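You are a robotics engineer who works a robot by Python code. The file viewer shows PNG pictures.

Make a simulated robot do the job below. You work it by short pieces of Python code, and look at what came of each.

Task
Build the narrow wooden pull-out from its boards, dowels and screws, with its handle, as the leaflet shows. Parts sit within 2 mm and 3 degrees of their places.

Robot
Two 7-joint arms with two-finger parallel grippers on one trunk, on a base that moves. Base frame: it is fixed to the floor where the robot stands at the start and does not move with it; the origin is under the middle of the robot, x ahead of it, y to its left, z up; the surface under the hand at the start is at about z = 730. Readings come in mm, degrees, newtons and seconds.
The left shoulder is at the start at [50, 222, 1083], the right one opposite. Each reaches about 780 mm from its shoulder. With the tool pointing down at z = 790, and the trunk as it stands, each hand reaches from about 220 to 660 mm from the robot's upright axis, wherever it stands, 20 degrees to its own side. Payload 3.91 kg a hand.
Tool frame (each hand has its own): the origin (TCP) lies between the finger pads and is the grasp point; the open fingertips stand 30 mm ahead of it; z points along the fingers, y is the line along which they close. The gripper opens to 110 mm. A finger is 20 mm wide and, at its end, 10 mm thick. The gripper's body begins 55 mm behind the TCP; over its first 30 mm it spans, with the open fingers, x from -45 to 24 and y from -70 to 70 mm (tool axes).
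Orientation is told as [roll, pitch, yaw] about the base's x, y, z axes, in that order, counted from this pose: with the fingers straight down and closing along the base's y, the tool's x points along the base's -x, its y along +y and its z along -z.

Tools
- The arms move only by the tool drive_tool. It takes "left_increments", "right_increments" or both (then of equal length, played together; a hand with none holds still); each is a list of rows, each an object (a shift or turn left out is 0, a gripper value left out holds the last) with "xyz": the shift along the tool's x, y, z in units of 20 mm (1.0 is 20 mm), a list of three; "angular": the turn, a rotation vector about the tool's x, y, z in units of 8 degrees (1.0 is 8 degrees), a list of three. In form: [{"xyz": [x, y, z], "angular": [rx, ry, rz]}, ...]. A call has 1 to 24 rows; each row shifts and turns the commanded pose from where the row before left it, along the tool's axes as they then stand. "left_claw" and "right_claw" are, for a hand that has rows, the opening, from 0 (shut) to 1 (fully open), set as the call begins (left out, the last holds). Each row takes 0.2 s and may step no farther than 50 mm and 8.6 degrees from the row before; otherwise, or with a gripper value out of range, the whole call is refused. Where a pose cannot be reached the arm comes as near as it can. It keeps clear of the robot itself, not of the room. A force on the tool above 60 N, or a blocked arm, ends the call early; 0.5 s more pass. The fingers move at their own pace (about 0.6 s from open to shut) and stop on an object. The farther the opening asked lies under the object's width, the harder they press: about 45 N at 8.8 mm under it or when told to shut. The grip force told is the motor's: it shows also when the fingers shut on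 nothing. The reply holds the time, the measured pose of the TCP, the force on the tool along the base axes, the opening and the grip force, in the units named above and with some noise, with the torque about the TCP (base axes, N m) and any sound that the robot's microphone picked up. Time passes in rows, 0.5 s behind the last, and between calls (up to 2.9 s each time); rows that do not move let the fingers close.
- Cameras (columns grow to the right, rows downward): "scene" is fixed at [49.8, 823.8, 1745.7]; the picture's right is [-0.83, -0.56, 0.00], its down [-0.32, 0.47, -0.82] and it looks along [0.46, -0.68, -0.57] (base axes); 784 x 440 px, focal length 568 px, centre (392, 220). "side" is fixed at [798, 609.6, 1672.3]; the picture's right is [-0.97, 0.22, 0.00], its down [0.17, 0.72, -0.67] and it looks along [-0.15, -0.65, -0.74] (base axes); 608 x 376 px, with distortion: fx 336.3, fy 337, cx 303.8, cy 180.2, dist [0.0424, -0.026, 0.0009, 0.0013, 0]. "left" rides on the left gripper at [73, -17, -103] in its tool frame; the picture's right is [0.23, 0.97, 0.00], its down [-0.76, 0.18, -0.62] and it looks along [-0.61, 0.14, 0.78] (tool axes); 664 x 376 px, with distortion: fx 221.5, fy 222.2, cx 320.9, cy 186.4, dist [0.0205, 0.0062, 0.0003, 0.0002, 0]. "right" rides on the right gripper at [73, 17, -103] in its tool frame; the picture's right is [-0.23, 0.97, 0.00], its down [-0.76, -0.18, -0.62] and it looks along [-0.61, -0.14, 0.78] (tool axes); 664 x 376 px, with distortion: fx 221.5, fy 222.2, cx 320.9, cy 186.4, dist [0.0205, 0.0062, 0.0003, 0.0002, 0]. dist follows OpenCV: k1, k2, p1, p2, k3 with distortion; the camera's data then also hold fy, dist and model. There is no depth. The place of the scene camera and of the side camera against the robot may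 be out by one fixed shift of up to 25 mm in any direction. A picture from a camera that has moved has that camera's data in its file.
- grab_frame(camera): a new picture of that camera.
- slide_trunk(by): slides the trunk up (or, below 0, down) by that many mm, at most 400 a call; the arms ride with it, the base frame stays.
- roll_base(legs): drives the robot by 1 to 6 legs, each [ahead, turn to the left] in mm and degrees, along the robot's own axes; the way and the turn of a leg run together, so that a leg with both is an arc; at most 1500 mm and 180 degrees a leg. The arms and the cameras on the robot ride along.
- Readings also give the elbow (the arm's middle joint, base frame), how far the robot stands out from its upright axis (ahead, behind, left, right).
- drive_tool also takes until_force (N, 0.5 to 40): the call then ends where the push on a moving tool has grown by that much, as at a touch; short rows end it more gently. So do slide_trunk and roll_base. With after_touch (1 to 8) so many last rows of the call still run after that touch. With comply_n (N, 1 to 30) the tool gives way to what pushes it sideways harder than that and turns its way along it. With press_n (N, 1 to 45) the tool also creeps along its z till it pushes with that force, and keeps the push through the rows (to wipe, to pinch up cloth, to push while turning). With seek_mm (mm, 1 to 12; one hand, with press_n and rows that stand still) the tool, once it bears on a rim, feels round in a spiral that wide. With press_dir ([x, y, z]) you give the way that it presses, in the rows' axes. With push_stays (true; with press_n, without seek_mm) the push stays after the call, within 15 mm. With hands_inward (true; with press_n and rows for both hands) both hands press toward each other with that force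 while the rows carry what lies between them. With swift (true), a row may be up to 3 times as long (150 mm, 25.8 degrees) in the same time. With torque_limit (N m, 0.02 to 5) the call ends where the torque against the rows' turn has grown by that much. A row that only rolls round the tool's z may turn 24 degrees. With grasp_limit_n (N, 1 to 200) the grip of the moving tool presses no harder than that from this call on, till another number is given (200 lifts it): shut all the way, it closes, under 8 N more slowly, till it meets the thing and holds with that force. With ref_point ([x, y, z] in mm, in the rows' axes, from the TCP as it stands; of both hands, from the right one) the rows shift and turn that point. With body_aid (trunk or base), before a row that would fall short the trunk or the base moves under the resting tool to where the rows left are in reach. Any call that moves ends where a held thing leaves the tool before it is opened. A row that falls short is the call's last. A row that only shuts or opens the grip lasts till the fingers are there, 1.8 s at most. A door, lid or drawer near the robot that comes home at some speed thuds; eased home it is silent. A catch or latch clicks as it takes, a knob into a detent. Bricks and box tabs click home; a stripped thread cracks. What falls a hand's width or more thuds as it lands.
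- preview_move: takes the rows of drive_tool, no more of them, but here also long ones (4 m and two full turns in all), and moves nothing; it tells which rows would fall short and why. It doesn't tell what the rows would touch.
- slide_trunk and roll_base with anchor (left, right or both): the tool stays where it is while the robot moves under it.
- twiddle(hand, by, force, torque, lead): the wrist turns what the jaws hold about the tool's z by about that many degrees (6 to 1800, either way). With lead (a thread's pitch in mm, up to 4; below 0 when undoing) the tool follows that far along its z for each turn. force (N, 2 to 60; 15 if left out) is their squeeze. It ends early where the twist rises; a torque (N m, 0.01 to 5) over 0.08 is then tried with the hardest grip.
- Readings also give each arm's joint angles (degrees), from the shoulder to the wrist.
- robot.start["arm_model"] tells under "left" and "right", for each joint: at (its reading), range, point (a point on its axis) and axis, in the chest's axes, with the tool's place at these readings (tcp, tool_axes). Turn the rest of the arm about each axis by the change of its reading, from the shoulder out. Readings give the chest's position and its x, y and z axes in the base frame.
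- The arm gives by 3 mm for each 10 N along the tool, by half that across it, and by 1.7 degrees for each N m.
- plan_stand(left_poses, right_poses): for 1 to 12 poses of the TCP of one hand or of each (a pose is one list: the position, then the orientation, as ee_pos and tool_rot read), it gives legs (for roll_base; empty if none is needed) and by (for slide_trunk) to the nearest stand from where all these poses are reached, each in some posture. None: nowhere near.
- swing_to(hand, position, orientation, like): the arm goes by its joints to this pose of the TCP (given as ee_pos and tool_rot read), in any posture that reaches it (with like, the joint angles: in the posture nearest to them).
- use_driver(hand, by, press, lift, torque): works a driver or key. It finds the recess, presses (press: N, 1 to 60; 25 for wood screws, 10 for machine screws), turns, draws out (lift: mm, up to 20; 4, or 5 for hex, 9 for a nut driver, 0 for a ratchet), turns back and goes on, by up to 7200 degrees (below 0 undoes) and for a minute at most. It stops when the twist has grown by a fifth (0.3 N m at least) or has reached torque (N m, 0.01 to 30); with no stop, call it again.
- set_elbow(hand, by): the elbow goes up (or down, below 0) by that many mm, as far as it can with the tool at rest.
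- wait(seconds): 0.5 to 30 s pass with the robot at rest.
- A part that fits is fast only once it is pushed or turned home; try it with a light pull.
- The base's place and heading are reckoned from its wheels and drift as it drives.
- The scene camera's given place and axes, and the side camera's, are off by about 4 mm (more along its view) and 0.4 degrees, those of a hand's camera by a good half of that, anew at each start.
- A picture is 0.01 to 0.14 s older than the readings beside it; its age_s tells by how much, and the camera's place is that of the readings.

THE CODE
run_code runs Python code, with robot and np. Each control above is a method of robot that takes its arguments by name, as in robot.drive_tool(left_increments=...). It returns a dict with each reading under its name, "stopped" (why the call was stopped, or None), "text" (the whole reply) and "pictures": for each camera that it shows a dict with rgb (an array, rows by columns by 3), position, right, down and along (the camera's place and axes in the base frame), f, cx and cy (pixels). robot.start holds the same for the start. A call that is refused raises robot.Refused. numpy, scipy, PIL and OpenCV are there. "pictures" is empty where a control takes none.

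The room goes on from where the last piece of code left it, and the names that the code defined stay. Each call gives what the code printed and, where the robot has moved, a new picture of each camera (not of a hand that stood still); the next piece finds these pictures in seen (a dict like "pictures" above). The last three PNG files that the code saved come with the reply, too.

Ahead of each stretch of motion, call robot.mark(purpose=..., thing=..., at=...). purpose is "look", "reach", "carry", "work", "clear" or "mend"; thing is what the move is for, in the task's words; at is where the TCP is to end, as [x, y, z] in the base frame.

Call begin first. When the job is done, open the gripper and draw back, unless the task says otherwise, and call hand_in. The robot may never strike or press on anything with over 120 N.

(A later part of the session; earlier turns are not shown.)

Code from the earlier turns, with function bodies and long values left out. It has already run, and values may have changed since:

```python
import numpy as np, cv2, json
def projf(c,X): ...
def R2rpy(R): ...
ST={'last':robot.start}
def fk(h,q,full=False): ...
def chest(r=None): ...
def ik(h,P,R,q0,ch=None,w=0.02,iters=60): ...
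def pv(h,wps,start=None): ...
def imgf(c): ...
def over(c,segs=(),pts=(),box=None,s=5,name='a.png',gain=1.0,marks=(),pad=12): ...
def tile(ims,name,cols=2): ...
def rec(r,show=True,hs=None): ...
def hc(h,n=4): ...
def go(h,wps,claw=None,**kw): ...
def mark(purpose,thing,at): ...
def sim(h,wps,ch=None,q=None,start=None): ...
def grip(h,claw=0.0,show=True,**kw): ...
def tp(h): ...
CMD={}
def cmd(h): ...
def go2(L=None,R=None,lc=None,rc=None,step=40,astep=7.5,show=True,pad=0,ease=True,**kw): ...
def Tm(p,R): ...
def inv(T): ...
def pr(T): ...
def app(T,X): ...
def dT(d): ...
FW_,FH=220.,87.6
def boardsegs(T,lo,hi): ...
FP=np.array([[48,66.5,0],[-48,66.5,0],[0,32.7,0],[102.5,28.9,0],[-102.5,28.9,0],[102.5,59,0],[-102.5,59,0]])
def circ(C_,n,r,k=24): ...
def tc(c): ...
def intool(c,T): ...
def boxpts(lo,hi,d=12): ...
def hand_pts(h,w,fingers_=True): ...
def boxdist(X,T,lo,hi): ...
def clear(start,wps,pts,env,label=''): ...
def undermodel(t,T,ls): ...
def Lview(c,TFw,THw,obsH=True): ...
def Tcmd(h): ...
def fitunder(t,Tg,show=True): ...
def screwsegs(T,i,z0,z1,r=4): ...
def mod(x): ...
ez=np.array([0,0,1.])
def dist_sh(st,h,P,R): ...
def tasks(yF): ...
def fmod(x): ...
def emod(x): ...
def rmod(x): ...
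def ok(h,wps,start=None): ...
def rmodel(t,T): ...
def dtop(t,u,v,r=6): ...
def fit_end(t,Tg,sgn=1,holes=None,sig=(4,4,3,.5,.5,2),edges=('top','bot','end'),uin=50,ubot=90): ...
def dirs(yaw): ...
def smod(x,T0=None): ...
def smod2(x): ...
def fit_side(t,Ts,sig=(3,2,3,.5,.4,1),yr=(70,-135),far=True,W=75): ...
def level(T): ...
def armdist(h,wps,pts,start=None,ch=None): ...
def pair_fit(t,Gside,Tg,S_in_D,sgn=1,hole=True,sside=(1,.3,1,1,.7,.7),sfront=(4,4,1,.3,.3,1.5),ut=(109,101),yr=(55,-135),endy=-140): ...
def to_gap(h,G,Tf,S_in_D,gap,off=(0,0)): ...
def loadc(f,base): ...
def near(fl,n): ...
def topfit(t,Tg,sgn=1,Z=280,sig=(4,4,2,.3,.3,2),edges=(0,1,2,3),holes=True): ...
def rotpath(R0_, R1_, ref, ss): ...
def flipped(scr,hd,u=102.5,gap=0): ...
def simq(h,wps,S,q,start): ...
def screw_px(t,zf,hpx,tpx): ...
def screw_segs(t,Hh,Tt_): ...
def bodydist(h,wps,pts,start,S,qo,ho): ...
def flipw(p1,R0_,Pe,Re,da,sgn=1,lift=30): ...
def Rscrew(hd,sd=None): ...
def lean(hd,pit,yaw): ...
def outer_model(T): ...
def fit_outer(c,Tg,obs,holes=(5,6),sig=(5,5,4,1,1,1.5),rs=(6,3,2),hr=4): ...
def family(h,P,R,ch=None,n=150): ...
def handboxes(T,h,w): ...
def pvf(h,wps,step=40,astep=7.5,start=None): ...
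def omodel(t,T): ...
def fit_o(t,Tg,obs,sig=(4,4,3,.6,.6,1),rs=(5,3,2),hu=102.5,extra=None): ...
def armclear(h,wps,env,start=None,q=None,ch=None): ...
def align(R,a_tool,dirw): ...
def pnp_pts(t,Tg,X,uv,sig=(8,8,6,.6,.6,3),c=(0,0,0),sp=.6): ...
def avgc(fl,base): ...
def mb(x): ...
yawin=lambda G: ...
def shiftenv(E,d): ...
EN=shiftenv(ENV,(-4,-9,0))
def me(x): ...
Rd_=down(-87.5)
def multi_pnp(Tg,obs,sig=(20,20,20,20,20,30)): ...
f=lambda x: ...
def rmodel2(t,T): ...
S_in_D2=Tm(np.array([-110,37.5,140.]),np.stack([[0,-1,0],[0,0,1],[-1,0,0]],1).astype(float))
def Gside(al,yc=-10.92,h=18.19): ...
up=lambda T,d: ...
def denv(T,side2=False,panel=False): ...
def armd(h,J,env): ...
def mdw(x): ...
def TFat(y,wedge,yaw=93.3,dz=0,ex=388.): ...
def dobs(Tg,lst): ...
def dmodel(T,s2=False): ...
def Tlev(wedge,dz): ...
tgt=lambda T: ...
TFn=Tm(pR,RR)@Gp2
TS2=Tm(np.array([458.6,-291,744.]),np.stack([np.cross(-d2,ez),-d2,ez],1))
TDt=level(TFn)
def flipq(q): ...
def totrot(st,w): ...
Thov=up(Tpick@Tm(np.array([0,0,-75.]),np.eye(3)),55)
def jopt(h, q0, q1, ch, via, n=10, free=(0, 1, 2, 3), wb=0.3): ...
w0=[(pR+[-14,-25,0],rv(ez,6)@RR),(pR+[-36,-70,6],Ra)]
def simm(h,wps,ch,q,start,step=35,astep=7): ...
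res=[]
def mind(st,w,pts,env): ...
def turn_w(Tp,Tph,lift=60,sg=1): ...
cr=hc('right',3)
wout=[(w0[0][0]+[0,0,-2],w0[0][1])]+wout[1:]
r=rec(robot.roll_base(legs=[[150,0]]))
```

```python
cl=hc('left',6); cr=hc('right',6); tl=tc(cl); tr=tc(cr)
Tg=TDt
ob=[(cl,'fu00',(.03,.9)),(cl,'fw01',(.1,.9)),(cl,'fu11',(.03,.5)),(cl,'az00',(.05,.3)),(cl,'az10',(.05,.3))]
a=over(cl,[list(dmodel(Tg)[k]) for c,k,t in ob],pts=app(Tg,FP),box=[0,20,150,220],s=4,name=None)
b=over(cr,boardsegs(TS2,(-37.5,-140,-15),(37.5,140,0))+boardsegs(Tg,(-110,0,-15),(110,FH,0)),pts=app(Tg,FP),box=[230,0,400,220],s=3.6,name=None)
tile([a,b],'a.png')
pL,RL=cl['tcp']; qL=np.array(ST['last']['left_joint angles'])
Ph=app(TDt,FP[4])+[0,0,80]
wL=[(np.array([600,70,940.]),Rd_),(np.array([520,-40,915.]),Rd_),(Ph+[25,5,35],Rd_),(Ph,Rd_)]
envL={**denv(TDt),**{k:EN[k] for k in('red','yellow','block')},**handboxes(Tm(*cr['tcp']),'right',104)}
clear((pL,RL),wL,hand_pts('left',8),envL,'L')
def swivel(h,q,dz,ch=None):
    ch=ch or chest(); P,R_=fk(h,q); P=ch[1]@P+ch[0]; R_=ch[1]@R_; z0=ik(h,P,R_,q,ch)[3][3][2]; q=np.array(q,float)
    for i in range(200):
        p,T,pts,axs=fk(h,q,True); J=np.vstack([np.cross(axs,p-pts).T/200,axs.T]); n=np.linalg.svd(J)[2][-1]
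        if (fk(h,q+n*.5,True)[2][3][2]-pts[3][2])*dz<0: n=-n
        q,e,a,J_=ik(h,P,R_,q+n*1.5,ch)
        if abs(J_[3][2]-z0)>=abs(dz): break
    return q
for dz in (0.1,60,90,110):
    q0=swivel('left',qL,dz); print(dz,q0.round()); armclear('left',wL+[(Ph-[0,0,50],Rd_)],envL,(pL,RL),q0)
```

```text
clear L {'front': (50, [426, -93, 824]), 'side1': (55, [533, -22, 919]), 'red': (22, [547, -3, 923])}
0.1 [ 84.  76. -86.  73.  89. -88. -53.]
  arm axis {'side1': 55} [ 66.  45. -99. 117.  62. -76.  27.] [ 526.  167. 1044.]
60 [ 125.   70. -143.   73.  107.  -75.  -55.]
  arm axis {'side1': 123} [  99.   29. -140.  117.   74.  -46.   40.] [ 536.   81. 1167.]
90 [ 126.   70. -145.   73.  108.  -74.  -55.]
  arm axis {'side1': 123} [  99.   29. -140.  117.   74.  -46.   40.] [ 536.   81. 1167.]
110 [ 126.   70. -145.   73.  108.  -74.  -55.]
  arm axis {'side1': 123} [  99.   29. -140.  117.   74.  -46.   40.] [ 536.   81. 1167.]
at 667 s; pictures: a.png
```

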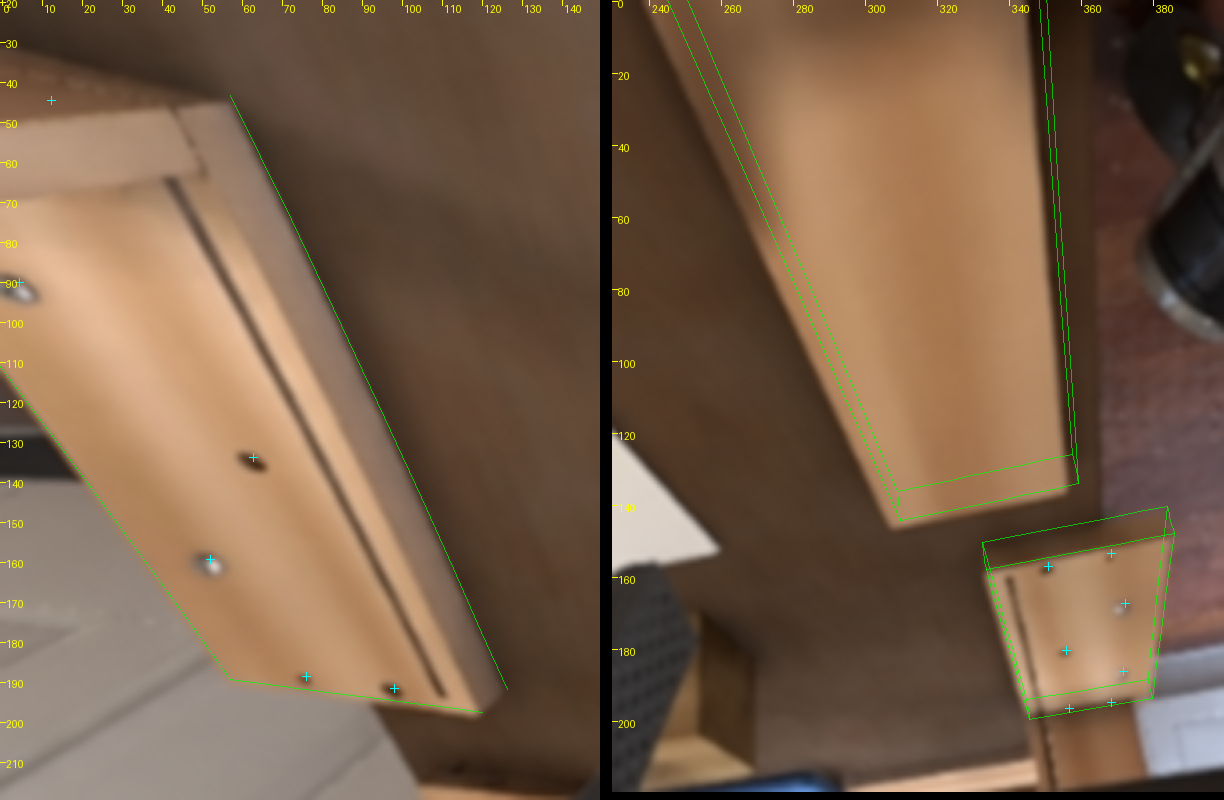

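```python
ch=chest()
for dz in (15,25,35,45,55):
    q0=swivel('left',qL,dz); print(dz,q0.round(),(ch[1]@fk('left',q0,True)[2][3]+ch[0]).round()); armclear('left',wL+[(Ph-[0,0,50],Rd_)],envL,(pL,RL),q0)
qm=sim('left',wL[:2])
for dz in (40,60,80,100):
    q0=swivel('left',qm,dz); print(dz,q0.round(),(ch[1]@fk('left',q0,True)[2][3]+ch[0]).round()); armclear('left',wL[2:]+[(Ph-[0,0,50],Rd_)],envL,wL[1],q0)
```

```text
15 [  96.   76. -102.   73.   93.  -85.  -53.] [ 490.  305. 1145.]
  arm axis {'side1': 69} [  77.   42. -112.  117.   66.  -68.   31.] [ 536.  149. 1079.]
25 [ 105.   75. -113.   73.   96.  -83.  -54.] [ 490.  304. 1155.]
  arm axis {'side1': 83} [  84.   40. -120.  117.   68.  -63.   34.] [ 541.  133. 1104.]
35 [ 112.   74. -123.   73.   99.  -80.  -54.] [ 491.  302. 1165.]
  arm axis {'side1': 95} [  89.   37. -127.  117.   70.  -58.   36.] [ 542.  119. 1124.]
45 [ 118.   73. -132.   73.  102.  -78.  -54.] [ 491.  299. 1175.]
  arm axis {'side1': 108} [  94.   34. -133.  117.   72.  -53.   38.] [ 541.  103. 1143.]
55 [ 123.   71. -140.   73.  105.  -76.  -55.] [ 492.  296. 1185.]
  arm axis {'side1': 119} [  98.   31. -138.  117.   74.  -48.   40.] [ 538.   88. 1160.]
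  sim left q [ 81.  63. -86. 120.  84. -88.   6.] err 0.0 minmargin 24 elbow [ 520.  249. 1116.] y 249.0 330.0 zmin 1116.0
40 [  99.   62. -108.  120.   89.  -79.    7.] [ 522.  244. 1158.]
  arm axis {'side1': 76} [  81.   41. -116.  117.   67.  -65.   32.] [ 539.  141. 1091.]
60 [ 107.   61. -118.  120.   91.  -75.    7.] [ 521.  239. 1178.]
  arm axis {'side1': 89} [  87.   38. -124.  117.   69.  -60.   35.] [ 542.  126. 1114.]
80 [ 114.   58. -126.  120.   94.  -71.    7.] [ 520.  234. 1198.]
  arm axis {'side1': 102} [  92.   35. -130.  117.   71.  -55.   37.] [ 542.  110. 1134.]
100 [ 121.   55. -134.  120.   96.  -66.    6.] [ 517.  226. 1218.]
  arm axis {'side1': 115} [  97.   32. -136.  117.   73.  -50.   39.] [ 539.   93. 1154.]
at 667 s; pictures: none, as the robot has not moved
```

```python
mark('carry','dowel',Ph)
r=rec(robot.set_elbow(hand='left',by=45),True,['left']); CMD.pop('left',None)
wL=[(np.array([590,70,945.]),Rd_),(np.array([512,-40,915.]),Rd_),(Ph+[22,6,35],Rd_),(Ph,Rd_)]
clear(cmd('left'),wL,hand_pts('left',8),envL,'L'); q=armclear('left',wL+[(Ph-[0,0,50],Rd_)],envL)
assert q[2]<-120 and ok('left',wL)
r=go('left',wL,pad=1)
print(armd('left',ik('left',*tp('left'),r['left_joint angles'])[3],denv(TDt)))
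cl=hc('left',8); tl=tc(cl); Tg=intool(cl,TDt)
over(tl,boardsegs(Tg,(-110,0,-15),(110,FH,0)),pts=app(Tg,FP),box=[200,20,480,240],s=4,name='a.png')
```

```text
t=668.9 stopped=None
  L p=[737.8 160.4 930.7] rpy=[  0.2   0.1 -87.6] F=[-0.2, 0.1, 0.4] T=[0.07, -0.01, -0.01] w=6.4 g=45.2 q=[114, 74, -126, 73, 100, -80, -54] el=[490, 301, 1167]
  | stops so far: 2, the hardest at 65 N
  clear L {'front': (50, [426, -93, 824]), 'side1': (49, [525, -22, 920]), 'red': (27, [544, 6, 928])}
  arm axis {'side1': 99} [  91.   36. -129.  117.   71.  -56.   36.] [ 540.  114. 1131.]
t=672.9 stopped=None
  L p=[427.3 -91.7 823.8] rpy=[  0.2   0.1 -87.6] F=[-1.2, -0.1, 0.7] T=[0.01, 0.01, -0.02] w=6.4 g=44.8 q=[96, 40, -124, 123, 77, -62, 34] el=[543, 132, 1151]
  | stops so far: 2, the hardest at 65 N
  err left [-1.46 -0.83  0.51] 0.2
{'front': 269, 'handle': 288, 'side1': 109}
at 673 s; pictures: scene, left, side, a.png
```

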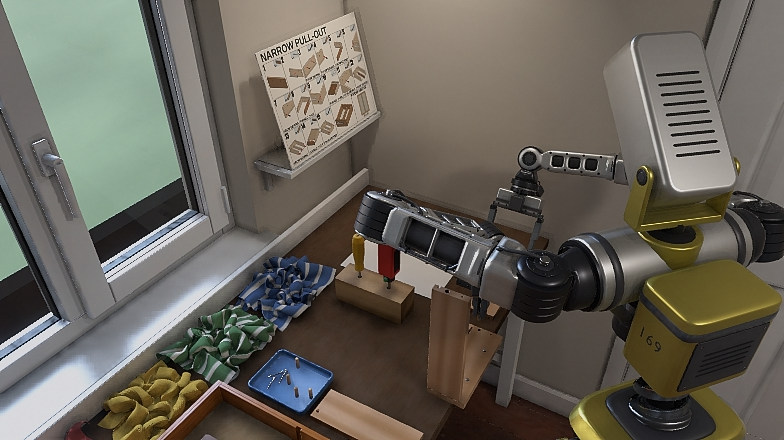

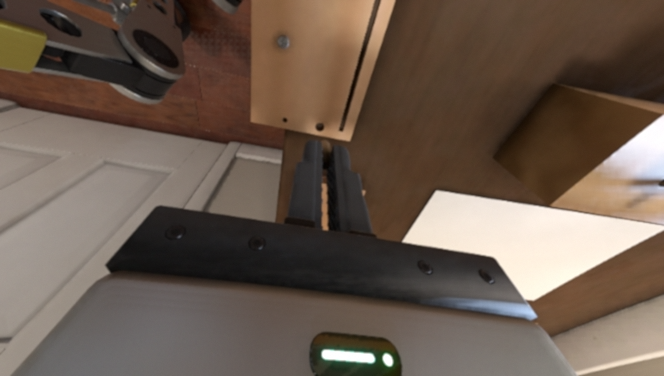

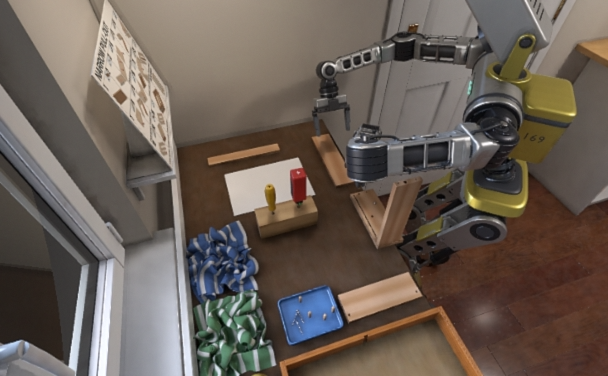

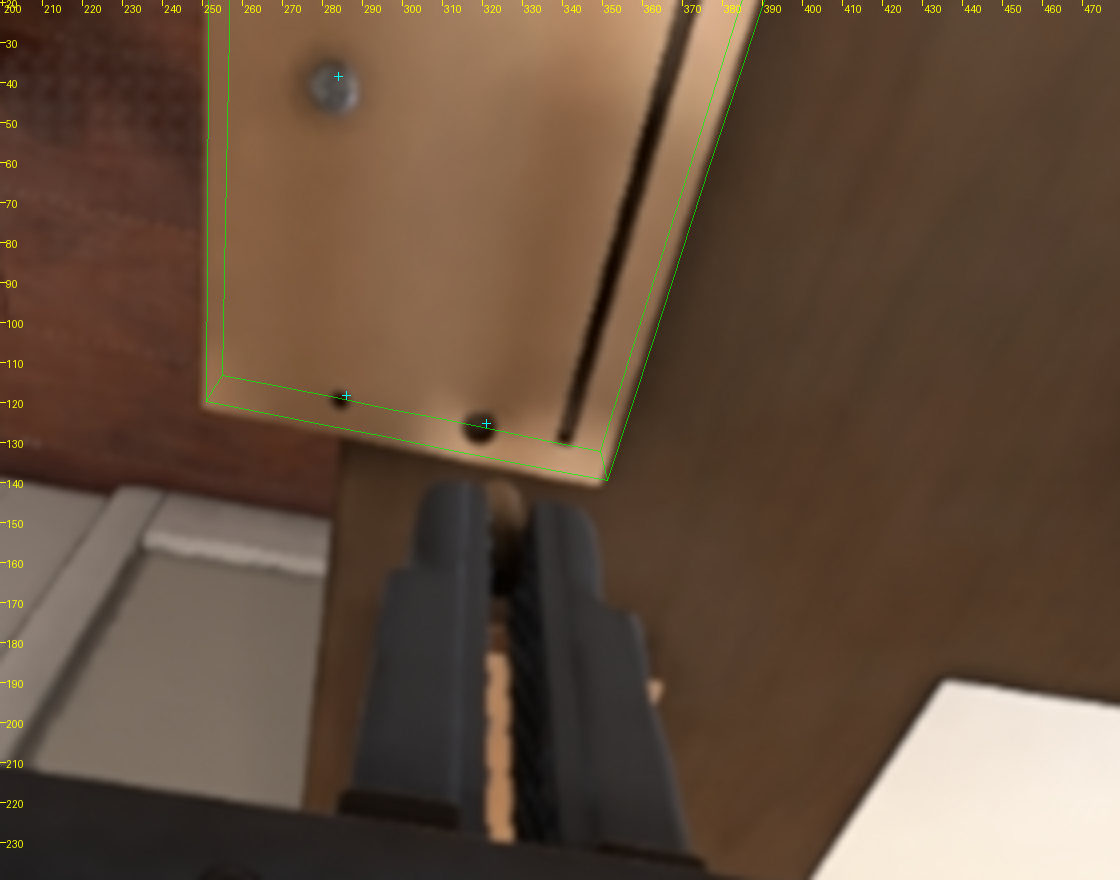

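```python
Tg0=Tg@dT(np.array([-1.5,1.3,0,0,0,0.]))
Tf=fit_end(tl,Tg0,-1,uin=40,ubot=40); Hh=app(Tf,FP[4]); print('hole in tool',Hh,'normal',Tf[:3,2])
print(projf(tl,[[3.2,0,48],[4,0,47],[3.2-.8,-.7,56.2],[4-.8,-.7,55.2]]))
over(tl,[circ([0,0,47],ez,4),circ([0,0,48],ez,3.2),circ([0,0,18],ez,4),circ(Hh,ez,4)],box=[305,115,345,175],s=14,name='a.png',gain=1.6)
print(imgf(tl).mean(2)[136:146,319:332].round().astype(int))
```

```text
fit [-0.52 -0.53 -0.83 -0.24  0.13 -0.17] [('top', 10, 0.1, 0.12), ('bot', 10, 0.03, 0.09), ('end', 10, -0.16, 0.08)]
hole in tool [-2.79 -2.78 80.19] normal [ 0. -0. -1.]
[[324.69 138.54]
 [324.96 138.18]
 [323.44 134.35]
 [323.69 133.98]]
[[ 67  73  79  85  91  98 104 112 119 125 128 132 138]
 [ 48  48  51  54  57  62  68  74  81  88  97 108 120]
 [ 48  47  46  47  48  49  49  50  51  53  59  68  77]
 [ 49  48  49  50  53  55  54  51  48  45  44  45  45]
 [ 51  52  56  61  65  66  67  64  58  50  46  44  44]
 [ 53  57  64  70  73  74  76  76  72  61  51  47  46]
 [ 54  56  65  72  74  75  77  80  81  75  61  51  47]
 [ 54  55  62  72  73  73  76  79  84  84  73  56  48]
 [ 54  55  61  70  71  71  72  75  81  85  78  60  50]
 [ 55  55  61  68  69  68  68  71  78  82  78  63  52]]
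at 673 s; pictures: a.png
```

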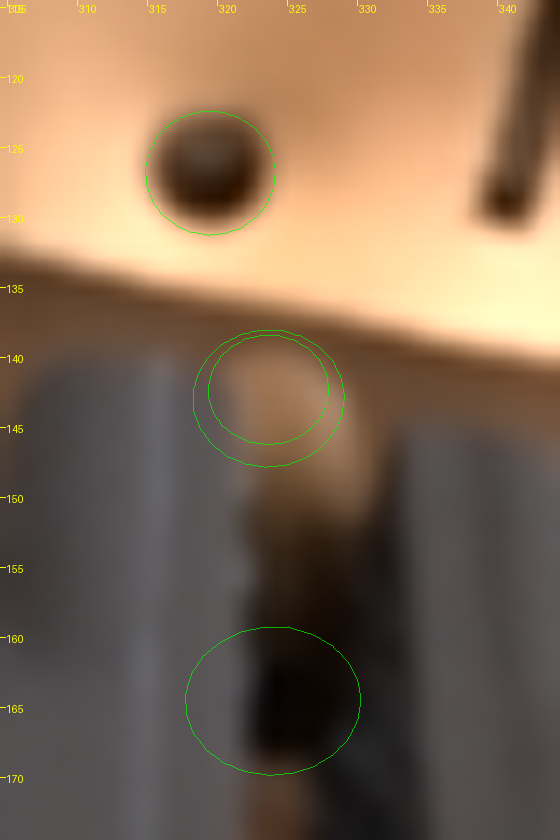

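```python
dwl=np.array([0.3,0.7,48.])
p,R_=cmd('left'); d=Hh-dwl
w=[(p+R_@(d*[1,1,0]+[0,0,d[2]-14]),R_),(p+R_@(d+[0,0,-3]),R_)]
mark('carry','dowel',p+R_@d)
go('left',w,step=16,show=False)
pin=p+R_@(d+[0,0,6])
mark('work','dowel',p+R_@(d+[0,0,10]))
r=go('left',[(pin,R_)],until_force=6,step=3)
Pm_=p+R_@d; print('mouth',Pm_)
cl=hc('left',5); tl=tc(cl); print(cl['tcp'][0])
Tg=Tm(np.array([0,0,0.]),np.eye(3))@inv(Tm(*cl['tcp']))@Tm(p,R_)@Tf
over(tl,boardsegs(Tg,(-110,0,-15),(110,FH,0)),pts=app(Tg,FP),box=[230,60,400,200],s=6,name='a.png',gain=1.3)
```

```text
t=675.3 stopped=None
  L p=[424.1 -94.5 787.9] rpy=[  0.2   0.1 -87.6] F=[-0.5, 2.0, 4.3] T=[0.11, 0.01, 0.03] w=6.4 g=45.2 q=[91, 38, -126, 119, 72, -60, 36] el=[542, 119, 1133]
  | stops so far: 2, the hardest at 65 N
  err left [-1.61 -1.27 -1.79] 0.25
mouth [422.48 -95.77 792.11]
[424.09 -94.5  787.9 ]
at 675 s; pictures: scene, left, side, a.png
```

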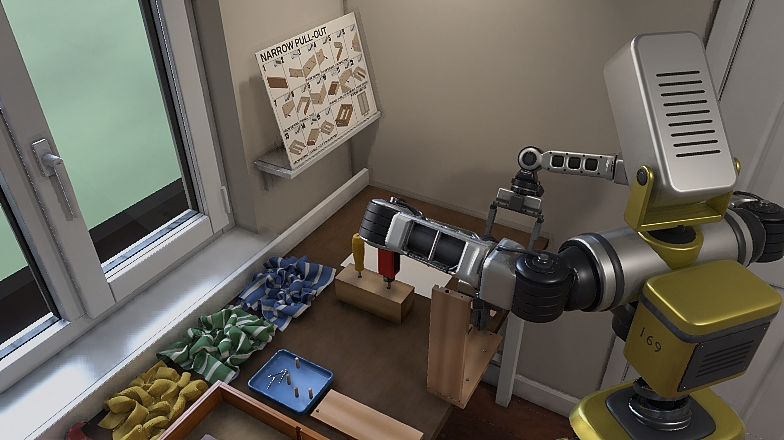

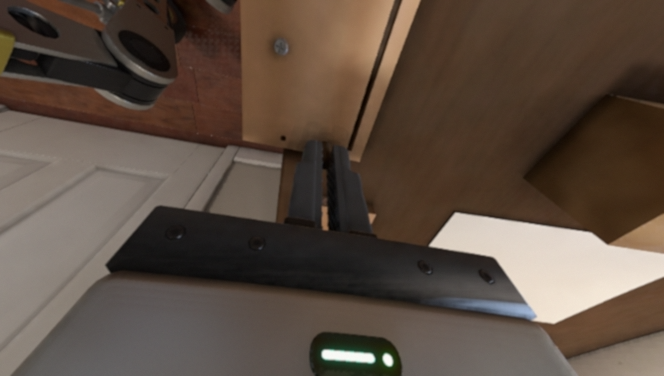

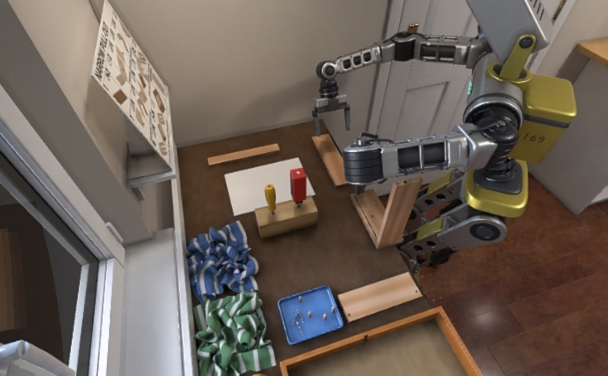

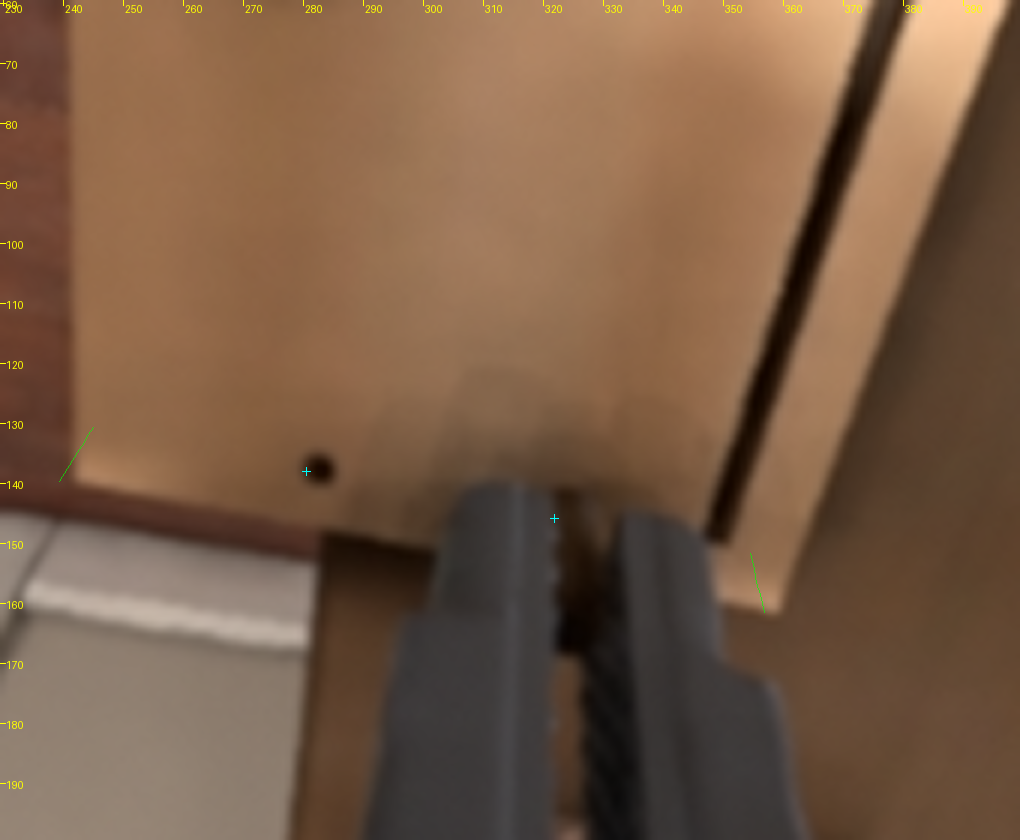

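```python
mark('work','dowel',Pm_-[0,0,10])
r=rec(robot.drive_tool(left_increments=[{'xyz':[0,0,0]}]*7,press_n=31),True,['left']); CMD.pop('left',None)
cl=hc('left',5); tl=tc(cl); print(cl['tcp'][0],Pm_-cl['tcp'][0])
Tg=inv(Tm(*cl['tcp']))@Tm(np.array([1.6,0,0.]),np.eye(3))@Tm(p,R_)@Tf
Tf2=fit_end(tl,Tg,-1,holes=(6,),uin=60,ubot=60,edges=('top','bot')); print(app(Tf2,FP[4]))
over(tl,[circ([.3,.7,18],ez,4),circ(app(Tf2,FP[4]),ez,4)],pts=app(Tf2,FP),box=[270,120,380,200],s=9,name='a.png',gain=1.8)
```

```text
t=676.9 stopped=None
  L p=[422.  -94.3 775.3] rpy=[  0.1  -0.1 -87.6] F=[1.9, 6.4, 27.5] T=[0.2, 0.14, -0.02] w=6.4 g=44.5 q=[89, 37, -126, 117, 70, -59, 36] el=[539, 122, 1122]
  | stops so far: 2, the hardest at 65 N
[421.97 -94.32 775.31] [ 0.51 -1.46 16.8 ]
fit [ 1.46  1.8  -0.77 -0.46 -0.04 -0.26] [('top', 10, 0.08, 0.13), ('bot', 10, 0.04, 0.08)]
[ 0.35  0.37 32.3 ]
at 677 s; pictures: scene, left, side, a.png
```

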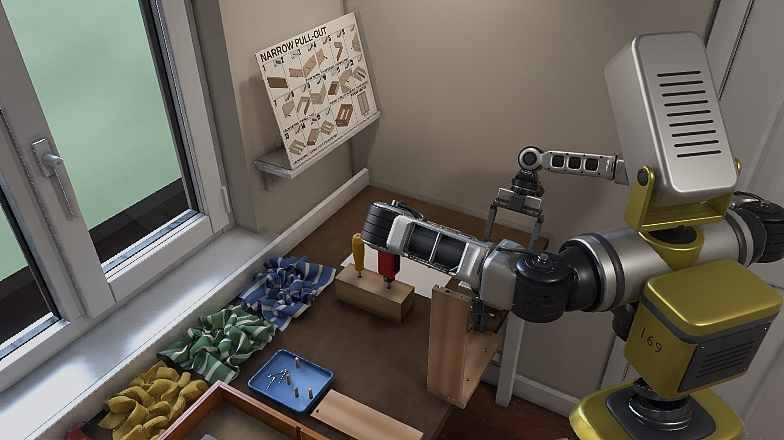

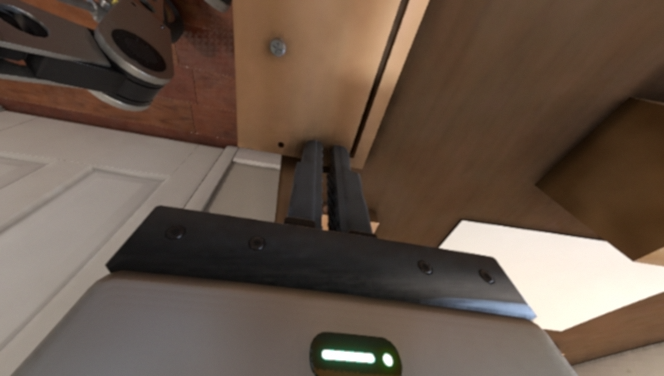

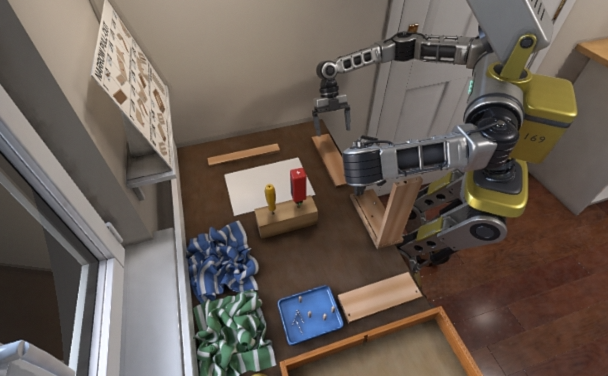

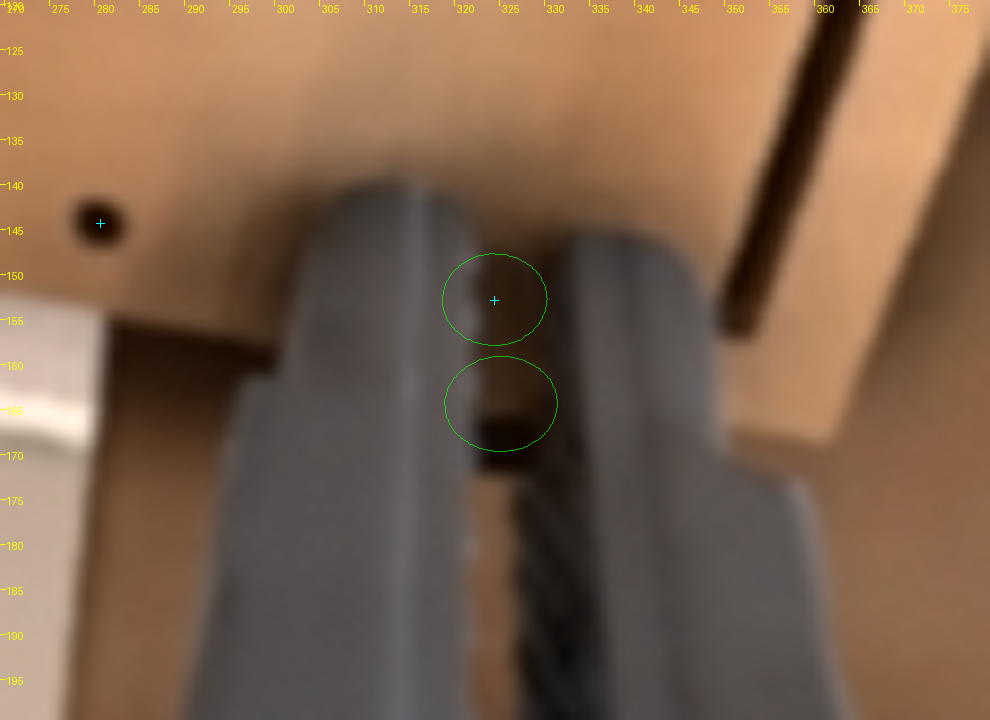

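```python
p,R_=cmd('left')
mark('work','dowel',p+[0,0,1])
r=rec(robot.drive_tool(left_increments=[{'xyz':[0,0,-.3]},{'xyz':[0,0,-.25]},{'xyz':[0,0,-.12]},{'xyz':[0,0,0]},{'xyz':[0,0,0]}]),True,['left']); CMD.pop('left',None)
```

```text
t=678.0 stopped=None
  L p=[422.3 -93.9 777.8] rpy=[  0.1  -0.3 -87.5] F=[-0.2, 0.1, -2.7] T=[-0.15, -0.02, 0.0] w=6.0 g=44.7 q=[89, 38, -126, 118, 70, -59, 36] el=[542, 120, 1123]
  | stops so far: 2, the hardest at 65 N
at 678 s; pictures: scene, side
```

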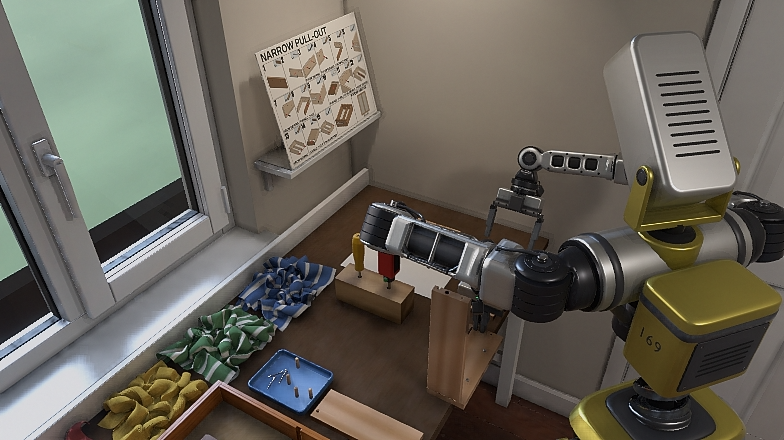

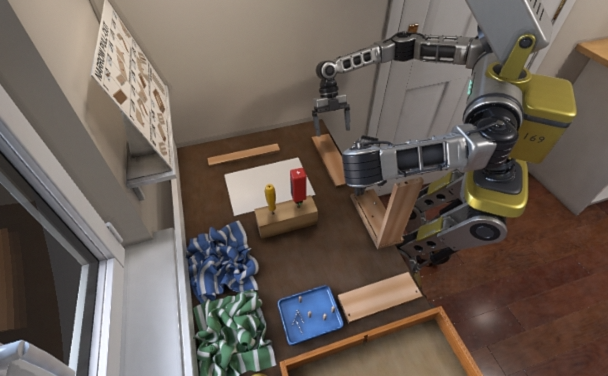

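```python
cr=hc('right',8); tr=tc(cr); CMD['right']=cr['tcp']
Ts=intool(cr,Tm(np.array([2.5,1.5,0]),np.eye(3))@TS2)
Ts=fit_side(tr,Ts,sig=(4,4,3,.5,.5,1.5),yr=(-20,-135)); TS2w=Tm(*cr['tcp'])@Ts; print(TS2w,R2rpy(TS2w[:3,:3]))
over(tr,boardsegs(Ts,(-37.5,-140,-15),(37.5,140,0)),box=[230,0,400,170],s=5,name='a.png')
TS2l=level(TS2w); Tpick=TS2l@Gside(28,-10.92,18.7)
pL,RL=cmd('left')
ws4=np.array([732.5,277,735.])
wL=[(pL+[0,0,45],RL),(Ph+[22,6,35],Rd_),(np.array([512,-40,915.]),Rd_),(np.array([590,70,940.]),Rd_),(np.array([700,235,880.]),Rd_)]
wR=[pr(up(Tpick,30))]
envL={**denv(TDt),**{k:EN[k] for k in('red','yellow','block','tray','frame')}}
clear((pL,RL),wL,hand_pts('left',20),envL,'L'); armclear('left',wL,envL); print(pv('left',wL),pv('right',wR+[pr(Tpick)]))
```

```text
fit [-1.05 -0.96  2.06 -0.14 -0.09 -0.29] [('f', 24, -0.0, 0.06), ('l', 24, 0.01, 0.05), ('r', 24, -0.0, 0.07)]
[[  -1.      0.06    0.    462.08]
 [  -0.06   -1.     -0.   -288.47]
 [   0.     -0.      1.    746.06]
 [   0.      0.      0.      1.  ]] [-179.86    0.09    3.31]
  clear L {'front': (3, [422, -94, 778]), 'handle': (32, [422, -94, 778]), 'side1': (49, [525, -22, 919]), 'red': (25, [544, 6, 925])}
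  arm axis {'side1': 101} [ 114.   89. -127.   81.   93.  -77.  -58.] [ 446.  356. 1135.]
every row is in reach every row is in reach
at 678 s; pictures: scene, side, a.png
```

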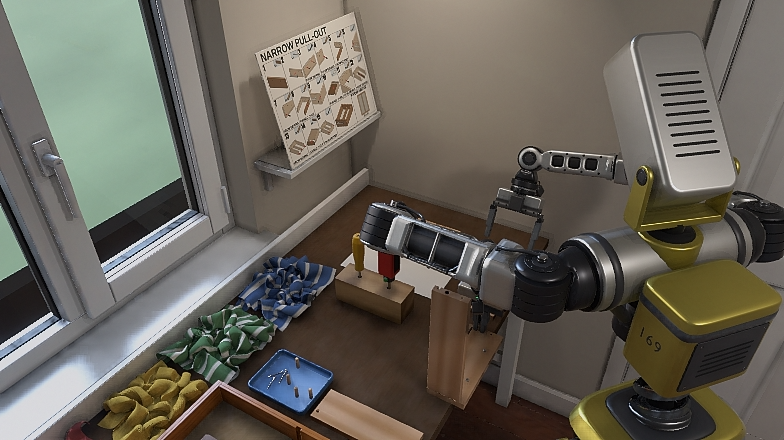

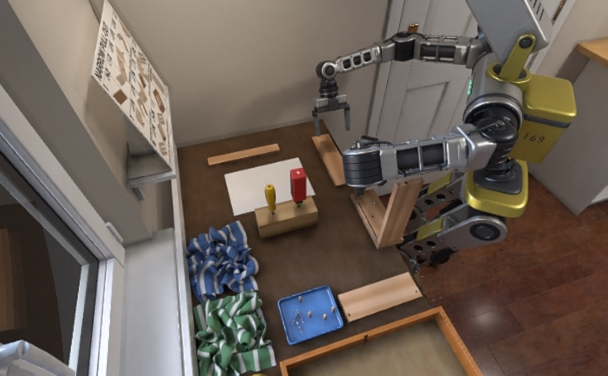

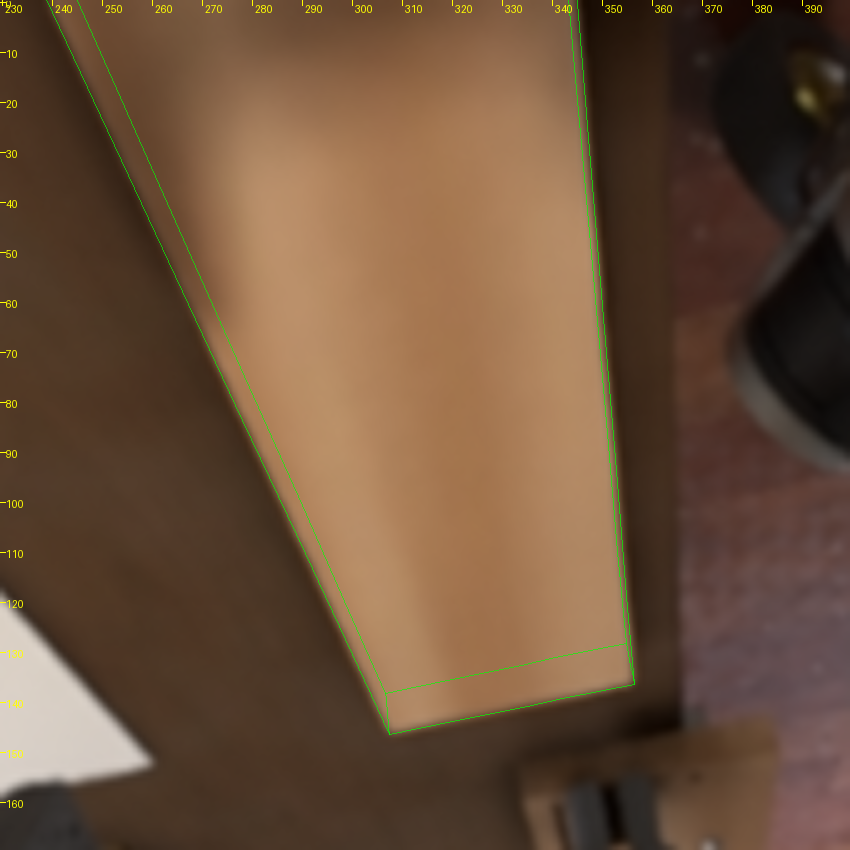

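```python
TS2l[2,3]=745; Tpick=TS2l@Gside(28,-10.92,18.7)
mark('clear','dowel',pL+[0,0,45])
r=rec(robot.drive_tool(left_increments=[{'xyz':[0,0,.1]},{'xyz':[0,0,0]}],left_claw=0.17),False); CMD.pop('left',None)
go('left',wL[:1],ease=False,show=False)
cl1=hc('left',5)
mark('reach','side 2',Tpick[:3,3])
go2(L=wL[1:],R=[pr(up(Tpick,16))],pad=0)
t1=tc(cl1); Tg=intool(cl1,Tm(np.array([-2,-1,0.]),np.eye(3))@TDt); Tf3=fit_end(t1,Tg,-1,holes=(6,),uin=40,ubot=40)
a=over(t1,[circ(app(Tf3,FP[4]+[0,0,20]),ez,4),circ(app(Tf3,FP[4]),ez,4)],pts=app(Tf3,FP),box=[270,100,380,170],s=7,name=None,gain=1.5)
TDl=Tm(*cl1['tcp'])@Tf3; print(TDl)
cr=hc('right',8); tr=tc(cr); Ts=fit_side(tr,intool(cr,TS2l),sig=(3,3,2,.4,.4,1),yr=(40,-135)); print(Tm(*cr['tcp'])@Ts, inv(Ts))
b=over(tr,boardsegs(Ts,(-37.5,-140,-15),(37.5,140,0)),box=[200,0,460,220],s=3,name=None); tile([a,b],'a.png')
```

```text
t=683.2 stopped=None
  L p=[698.8 234.8 880.4] rpy=[  0.   -0.4 -87.5] F=[0.3, -0.2, -0.2] T=[0.0, 0.03, -0.01] w=19.3 g=0.0 q=[106, 89, -120, 81, 93, -77, -59] el=[446, 355, 1131]
  R p=[ 461.4 -277.3  778.1] rpy=[ -0.2 -27.8  93.4] F=[-0.4, 0.4, 0.1] T=[0.01, 0.0, 0.0] w=104.1 g=0.0 q=[70, 6, -94, 51, 107, -72, -92] el=[189, -400, 1032]
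  | stops so far: 2, the hardest at 65 N
  err left [ 1.21  0.24 -0.35] 0.42
  err right [ 0.01 -0.27  1.63] 0.29
fit [-0.69 -0.49 -2.2  -0.29  0.15 -0.22] [('top', 10, 0.09, 0.16), ('bot', 10, 0.03, 0.14), ('end', 10, -0.06, 0.06)]
[[ -0.06  -1.    -0.01 447.26]
 [  1.    -0.06   0.     9.85]
 [ -0.    -0.01   1.   742.1 ]
 [  0.     0.     0.     1.  ]]
fit [-0.18 -2.14 -0.6  -0.02 -0.05  0.01] [('f', 24, -0.01, 0.08), ('l', 24, -0.01, 0.04), ('r', 24, 0.01, 0.12)]
[[  -1.      0.06    0.    462.14]
 [  -0.06   -1.     -0.   -286.32]
 [   0.     -0.      1.    744.4 ]
 [   0.      0.      0.      1.  ]] [[-0.    1.   -0.    0.21]
 [ 0.88 -0.   -0.47 -9.06]
 [-0.47 -0.   -0.88 33.66]
 [ 0.    0.    0.    1.  ]]
at 683 s; pictures: scene, right, left, side, a.png
```

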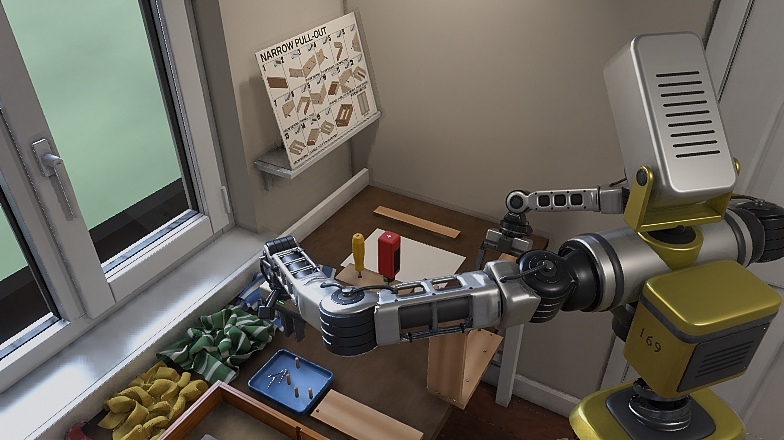

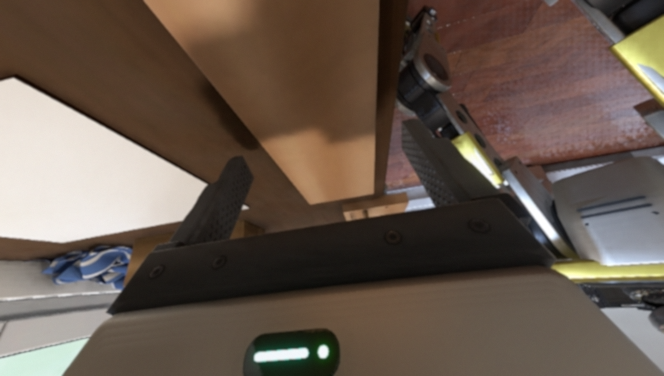

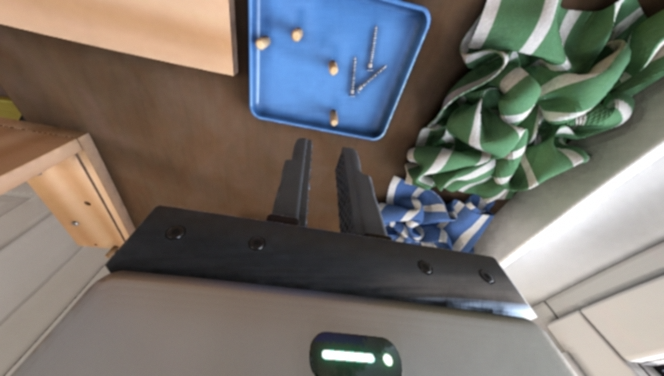

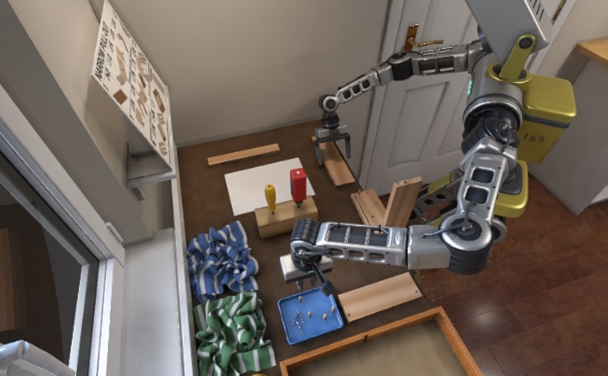

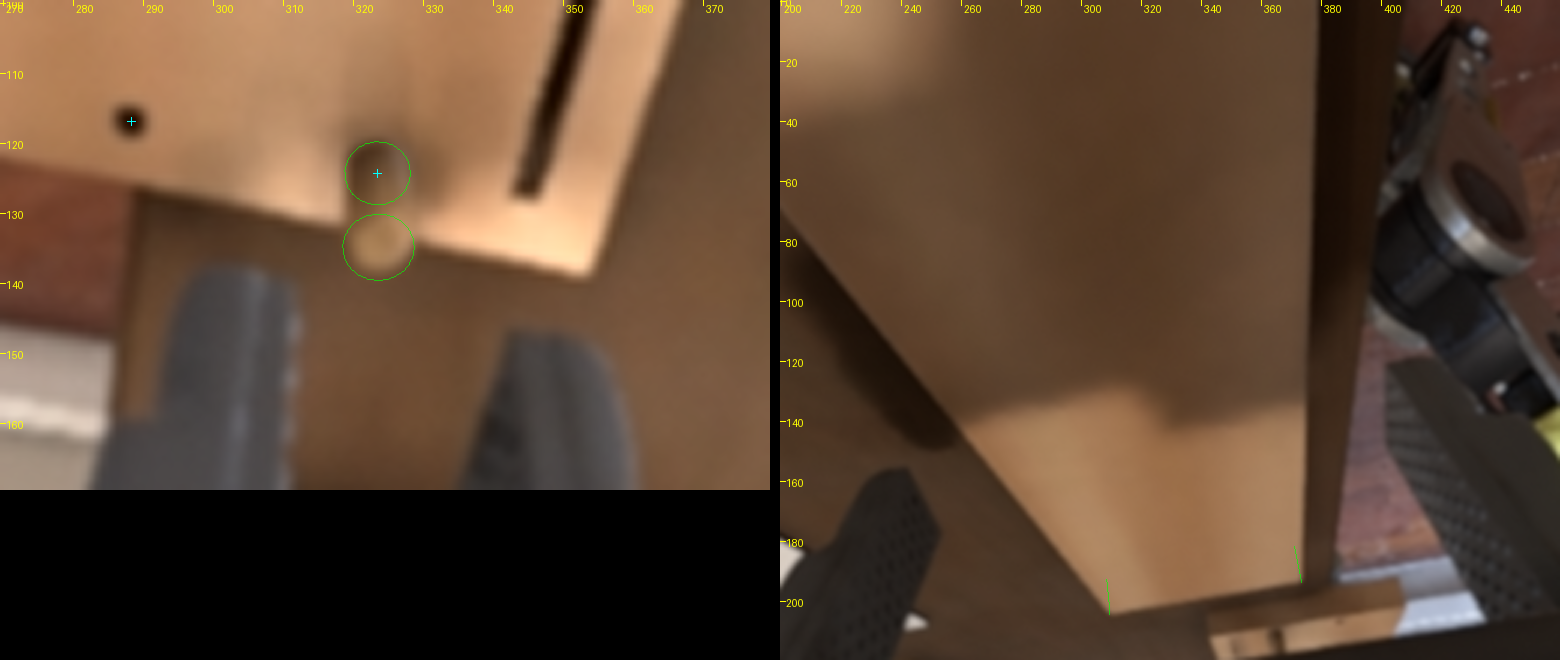

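```python
for yc in (-11,-25,-40):
    Gi=inv(Gside(28,yc,18.7))
    for gap in (48,24):
        Tfr=Gi@inv(S_in_D2)@Tm(np.array([0,0,-gap],float),np.eye(3))
        print(yc,gap,'end',projf(tr,app(Gi,[[37.5,-140,0],[-37.5,-140,0]])).round().tolist(),'front',projf(tr,app(Tfr,[[-110,0,0],[-110,75,0],[-110,FH,0],FP[6],FP[4]+[0,0,20]])).round().tolist())
over(tr,[],box=[280,170,440,240],s=7,name='a.png',gain=1.6)
```

```text
-11 48 end [[376.0, 205.0], [310.0, 216.0]] front [[375.0, 216.0], [319.0, 225.0], [310.0, 226.0], [330.0, 218.0], [351.0, 210.0]]
-11 24 end [[376.0, 205.0], [310.0, 216.0]] front [[376.0, 211.0], [315.0, 221.0], [305.0, 222.0], [327.0, 213.0], [349.0, 204.0]]
-25 48 end [[376.0, 201.0], [307.0, 212.0]] front [[375.0, 213.0], [317.0, 223.0], [307.0, 224.0], [328.0, 215.0], [350.0, 207.0]]
-25 24 end [[376.0, 201.0], [307.0, 212.0]] front [[376.0, 208.0], [312.0, 218.0], [302.0, 220.0], [324.0, 210.0], [348.0, 200.0]]
-40 48 end [[377.0, 196.0], [303.0, 208.0]] front [[376.0, 210.0], [314.0, 220.0], [304.0, 221.0], [326.0, 212.0], [349.0, 203.0]]
-40 24 end [[377.0, 196.0], [303.0, 208.0]] front [[376.0, 204.0], [309.0, 215.0], [298.0, 216.0], [322.0, 206.0], [347.0, 195.0]]
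at 683 s; pictures: a.png
```

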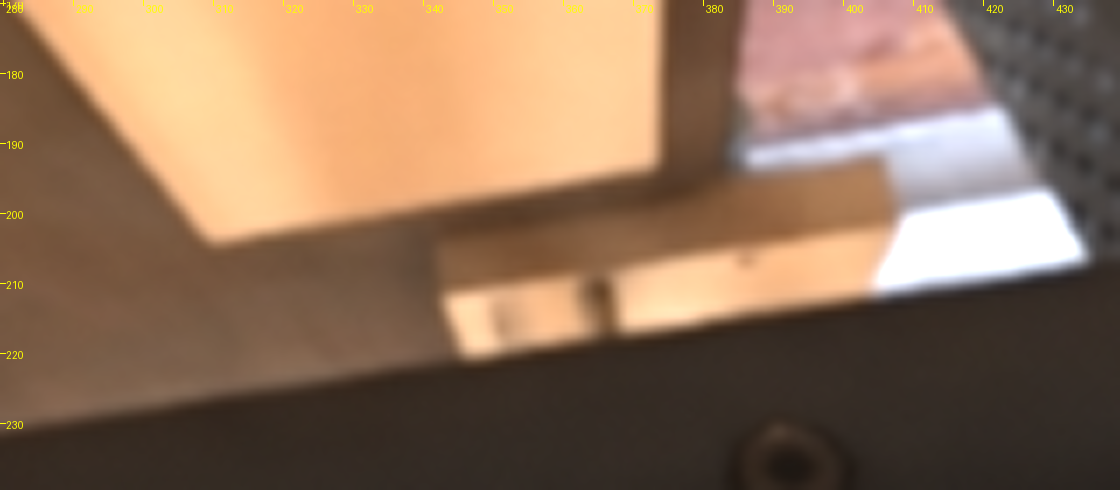

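```python
CMD['right']=cr['tcp']; TS2l=level(Tm(*cr['tcp'])@Ts); Gs2=Gside(28,-35,18.7); Tpick=TS2l@Gs2
w=[pr(up(Tpick,7)),pr(Tpick)]
assert ok('right',w)
mark('reach','side 2',Tpick[:3,3])
r=go('right',w,until_force=4,step=10)
r=grip('right',0.0,grasp_limit_n=200)
cr=hc('right',6); tr=tc(cr); Gside2=fit_side(tr,inv(Gs2),sig=(2,2,2,.6,.6,1),yr=(20,-135)); print(inv(Gside2))
```

```text
t=685.0 stopped=None
  R p=[ 459.4 -252.6  763.7] rpy=[  0.3 -28.3  93.2] F=[0.3, 0.3, -0.3] T=[-0.01, 0.01, 0.02] w=104.1 g=0.0 q=[68, 4, -94, 51, 106, -70, -90] el=[192, -386, 1022]
  | stops so far: 2, the hardest at 65 N
  err right [ 0.76  1.25 -0.6 ] 0.36
t=686.0 stopped=None
  R p=[ 459.5 -252.6  763.7] rpy=[  0.3 -28.3  93.2] F=[-0.1, -0.1, -0.2] T=[-0.01, 0.09, 0.04] w=74.7 g=45.1 q=[68, 4, -94, 51, 106, -70, -90] el=[192, -386, 1022]
  | stops so far: 2, the hardest at 65 N
fit [-0.16  0.    0.25  0.19  0.16 -0.02] [('f', 24, -0.0, 0.08), ('l', 24, -0.01, 0.17), ('r', 24, 0.01, 0.2)]
[[  0.     1.     0.     0.13]
 [  0.88   0.    -0.47 -34.94]
 [ -0.47   0.    -0.88  18.57]
 [  0.     0.     0.     1.  ]]
at 686 s; pictures: scene, right, side
```

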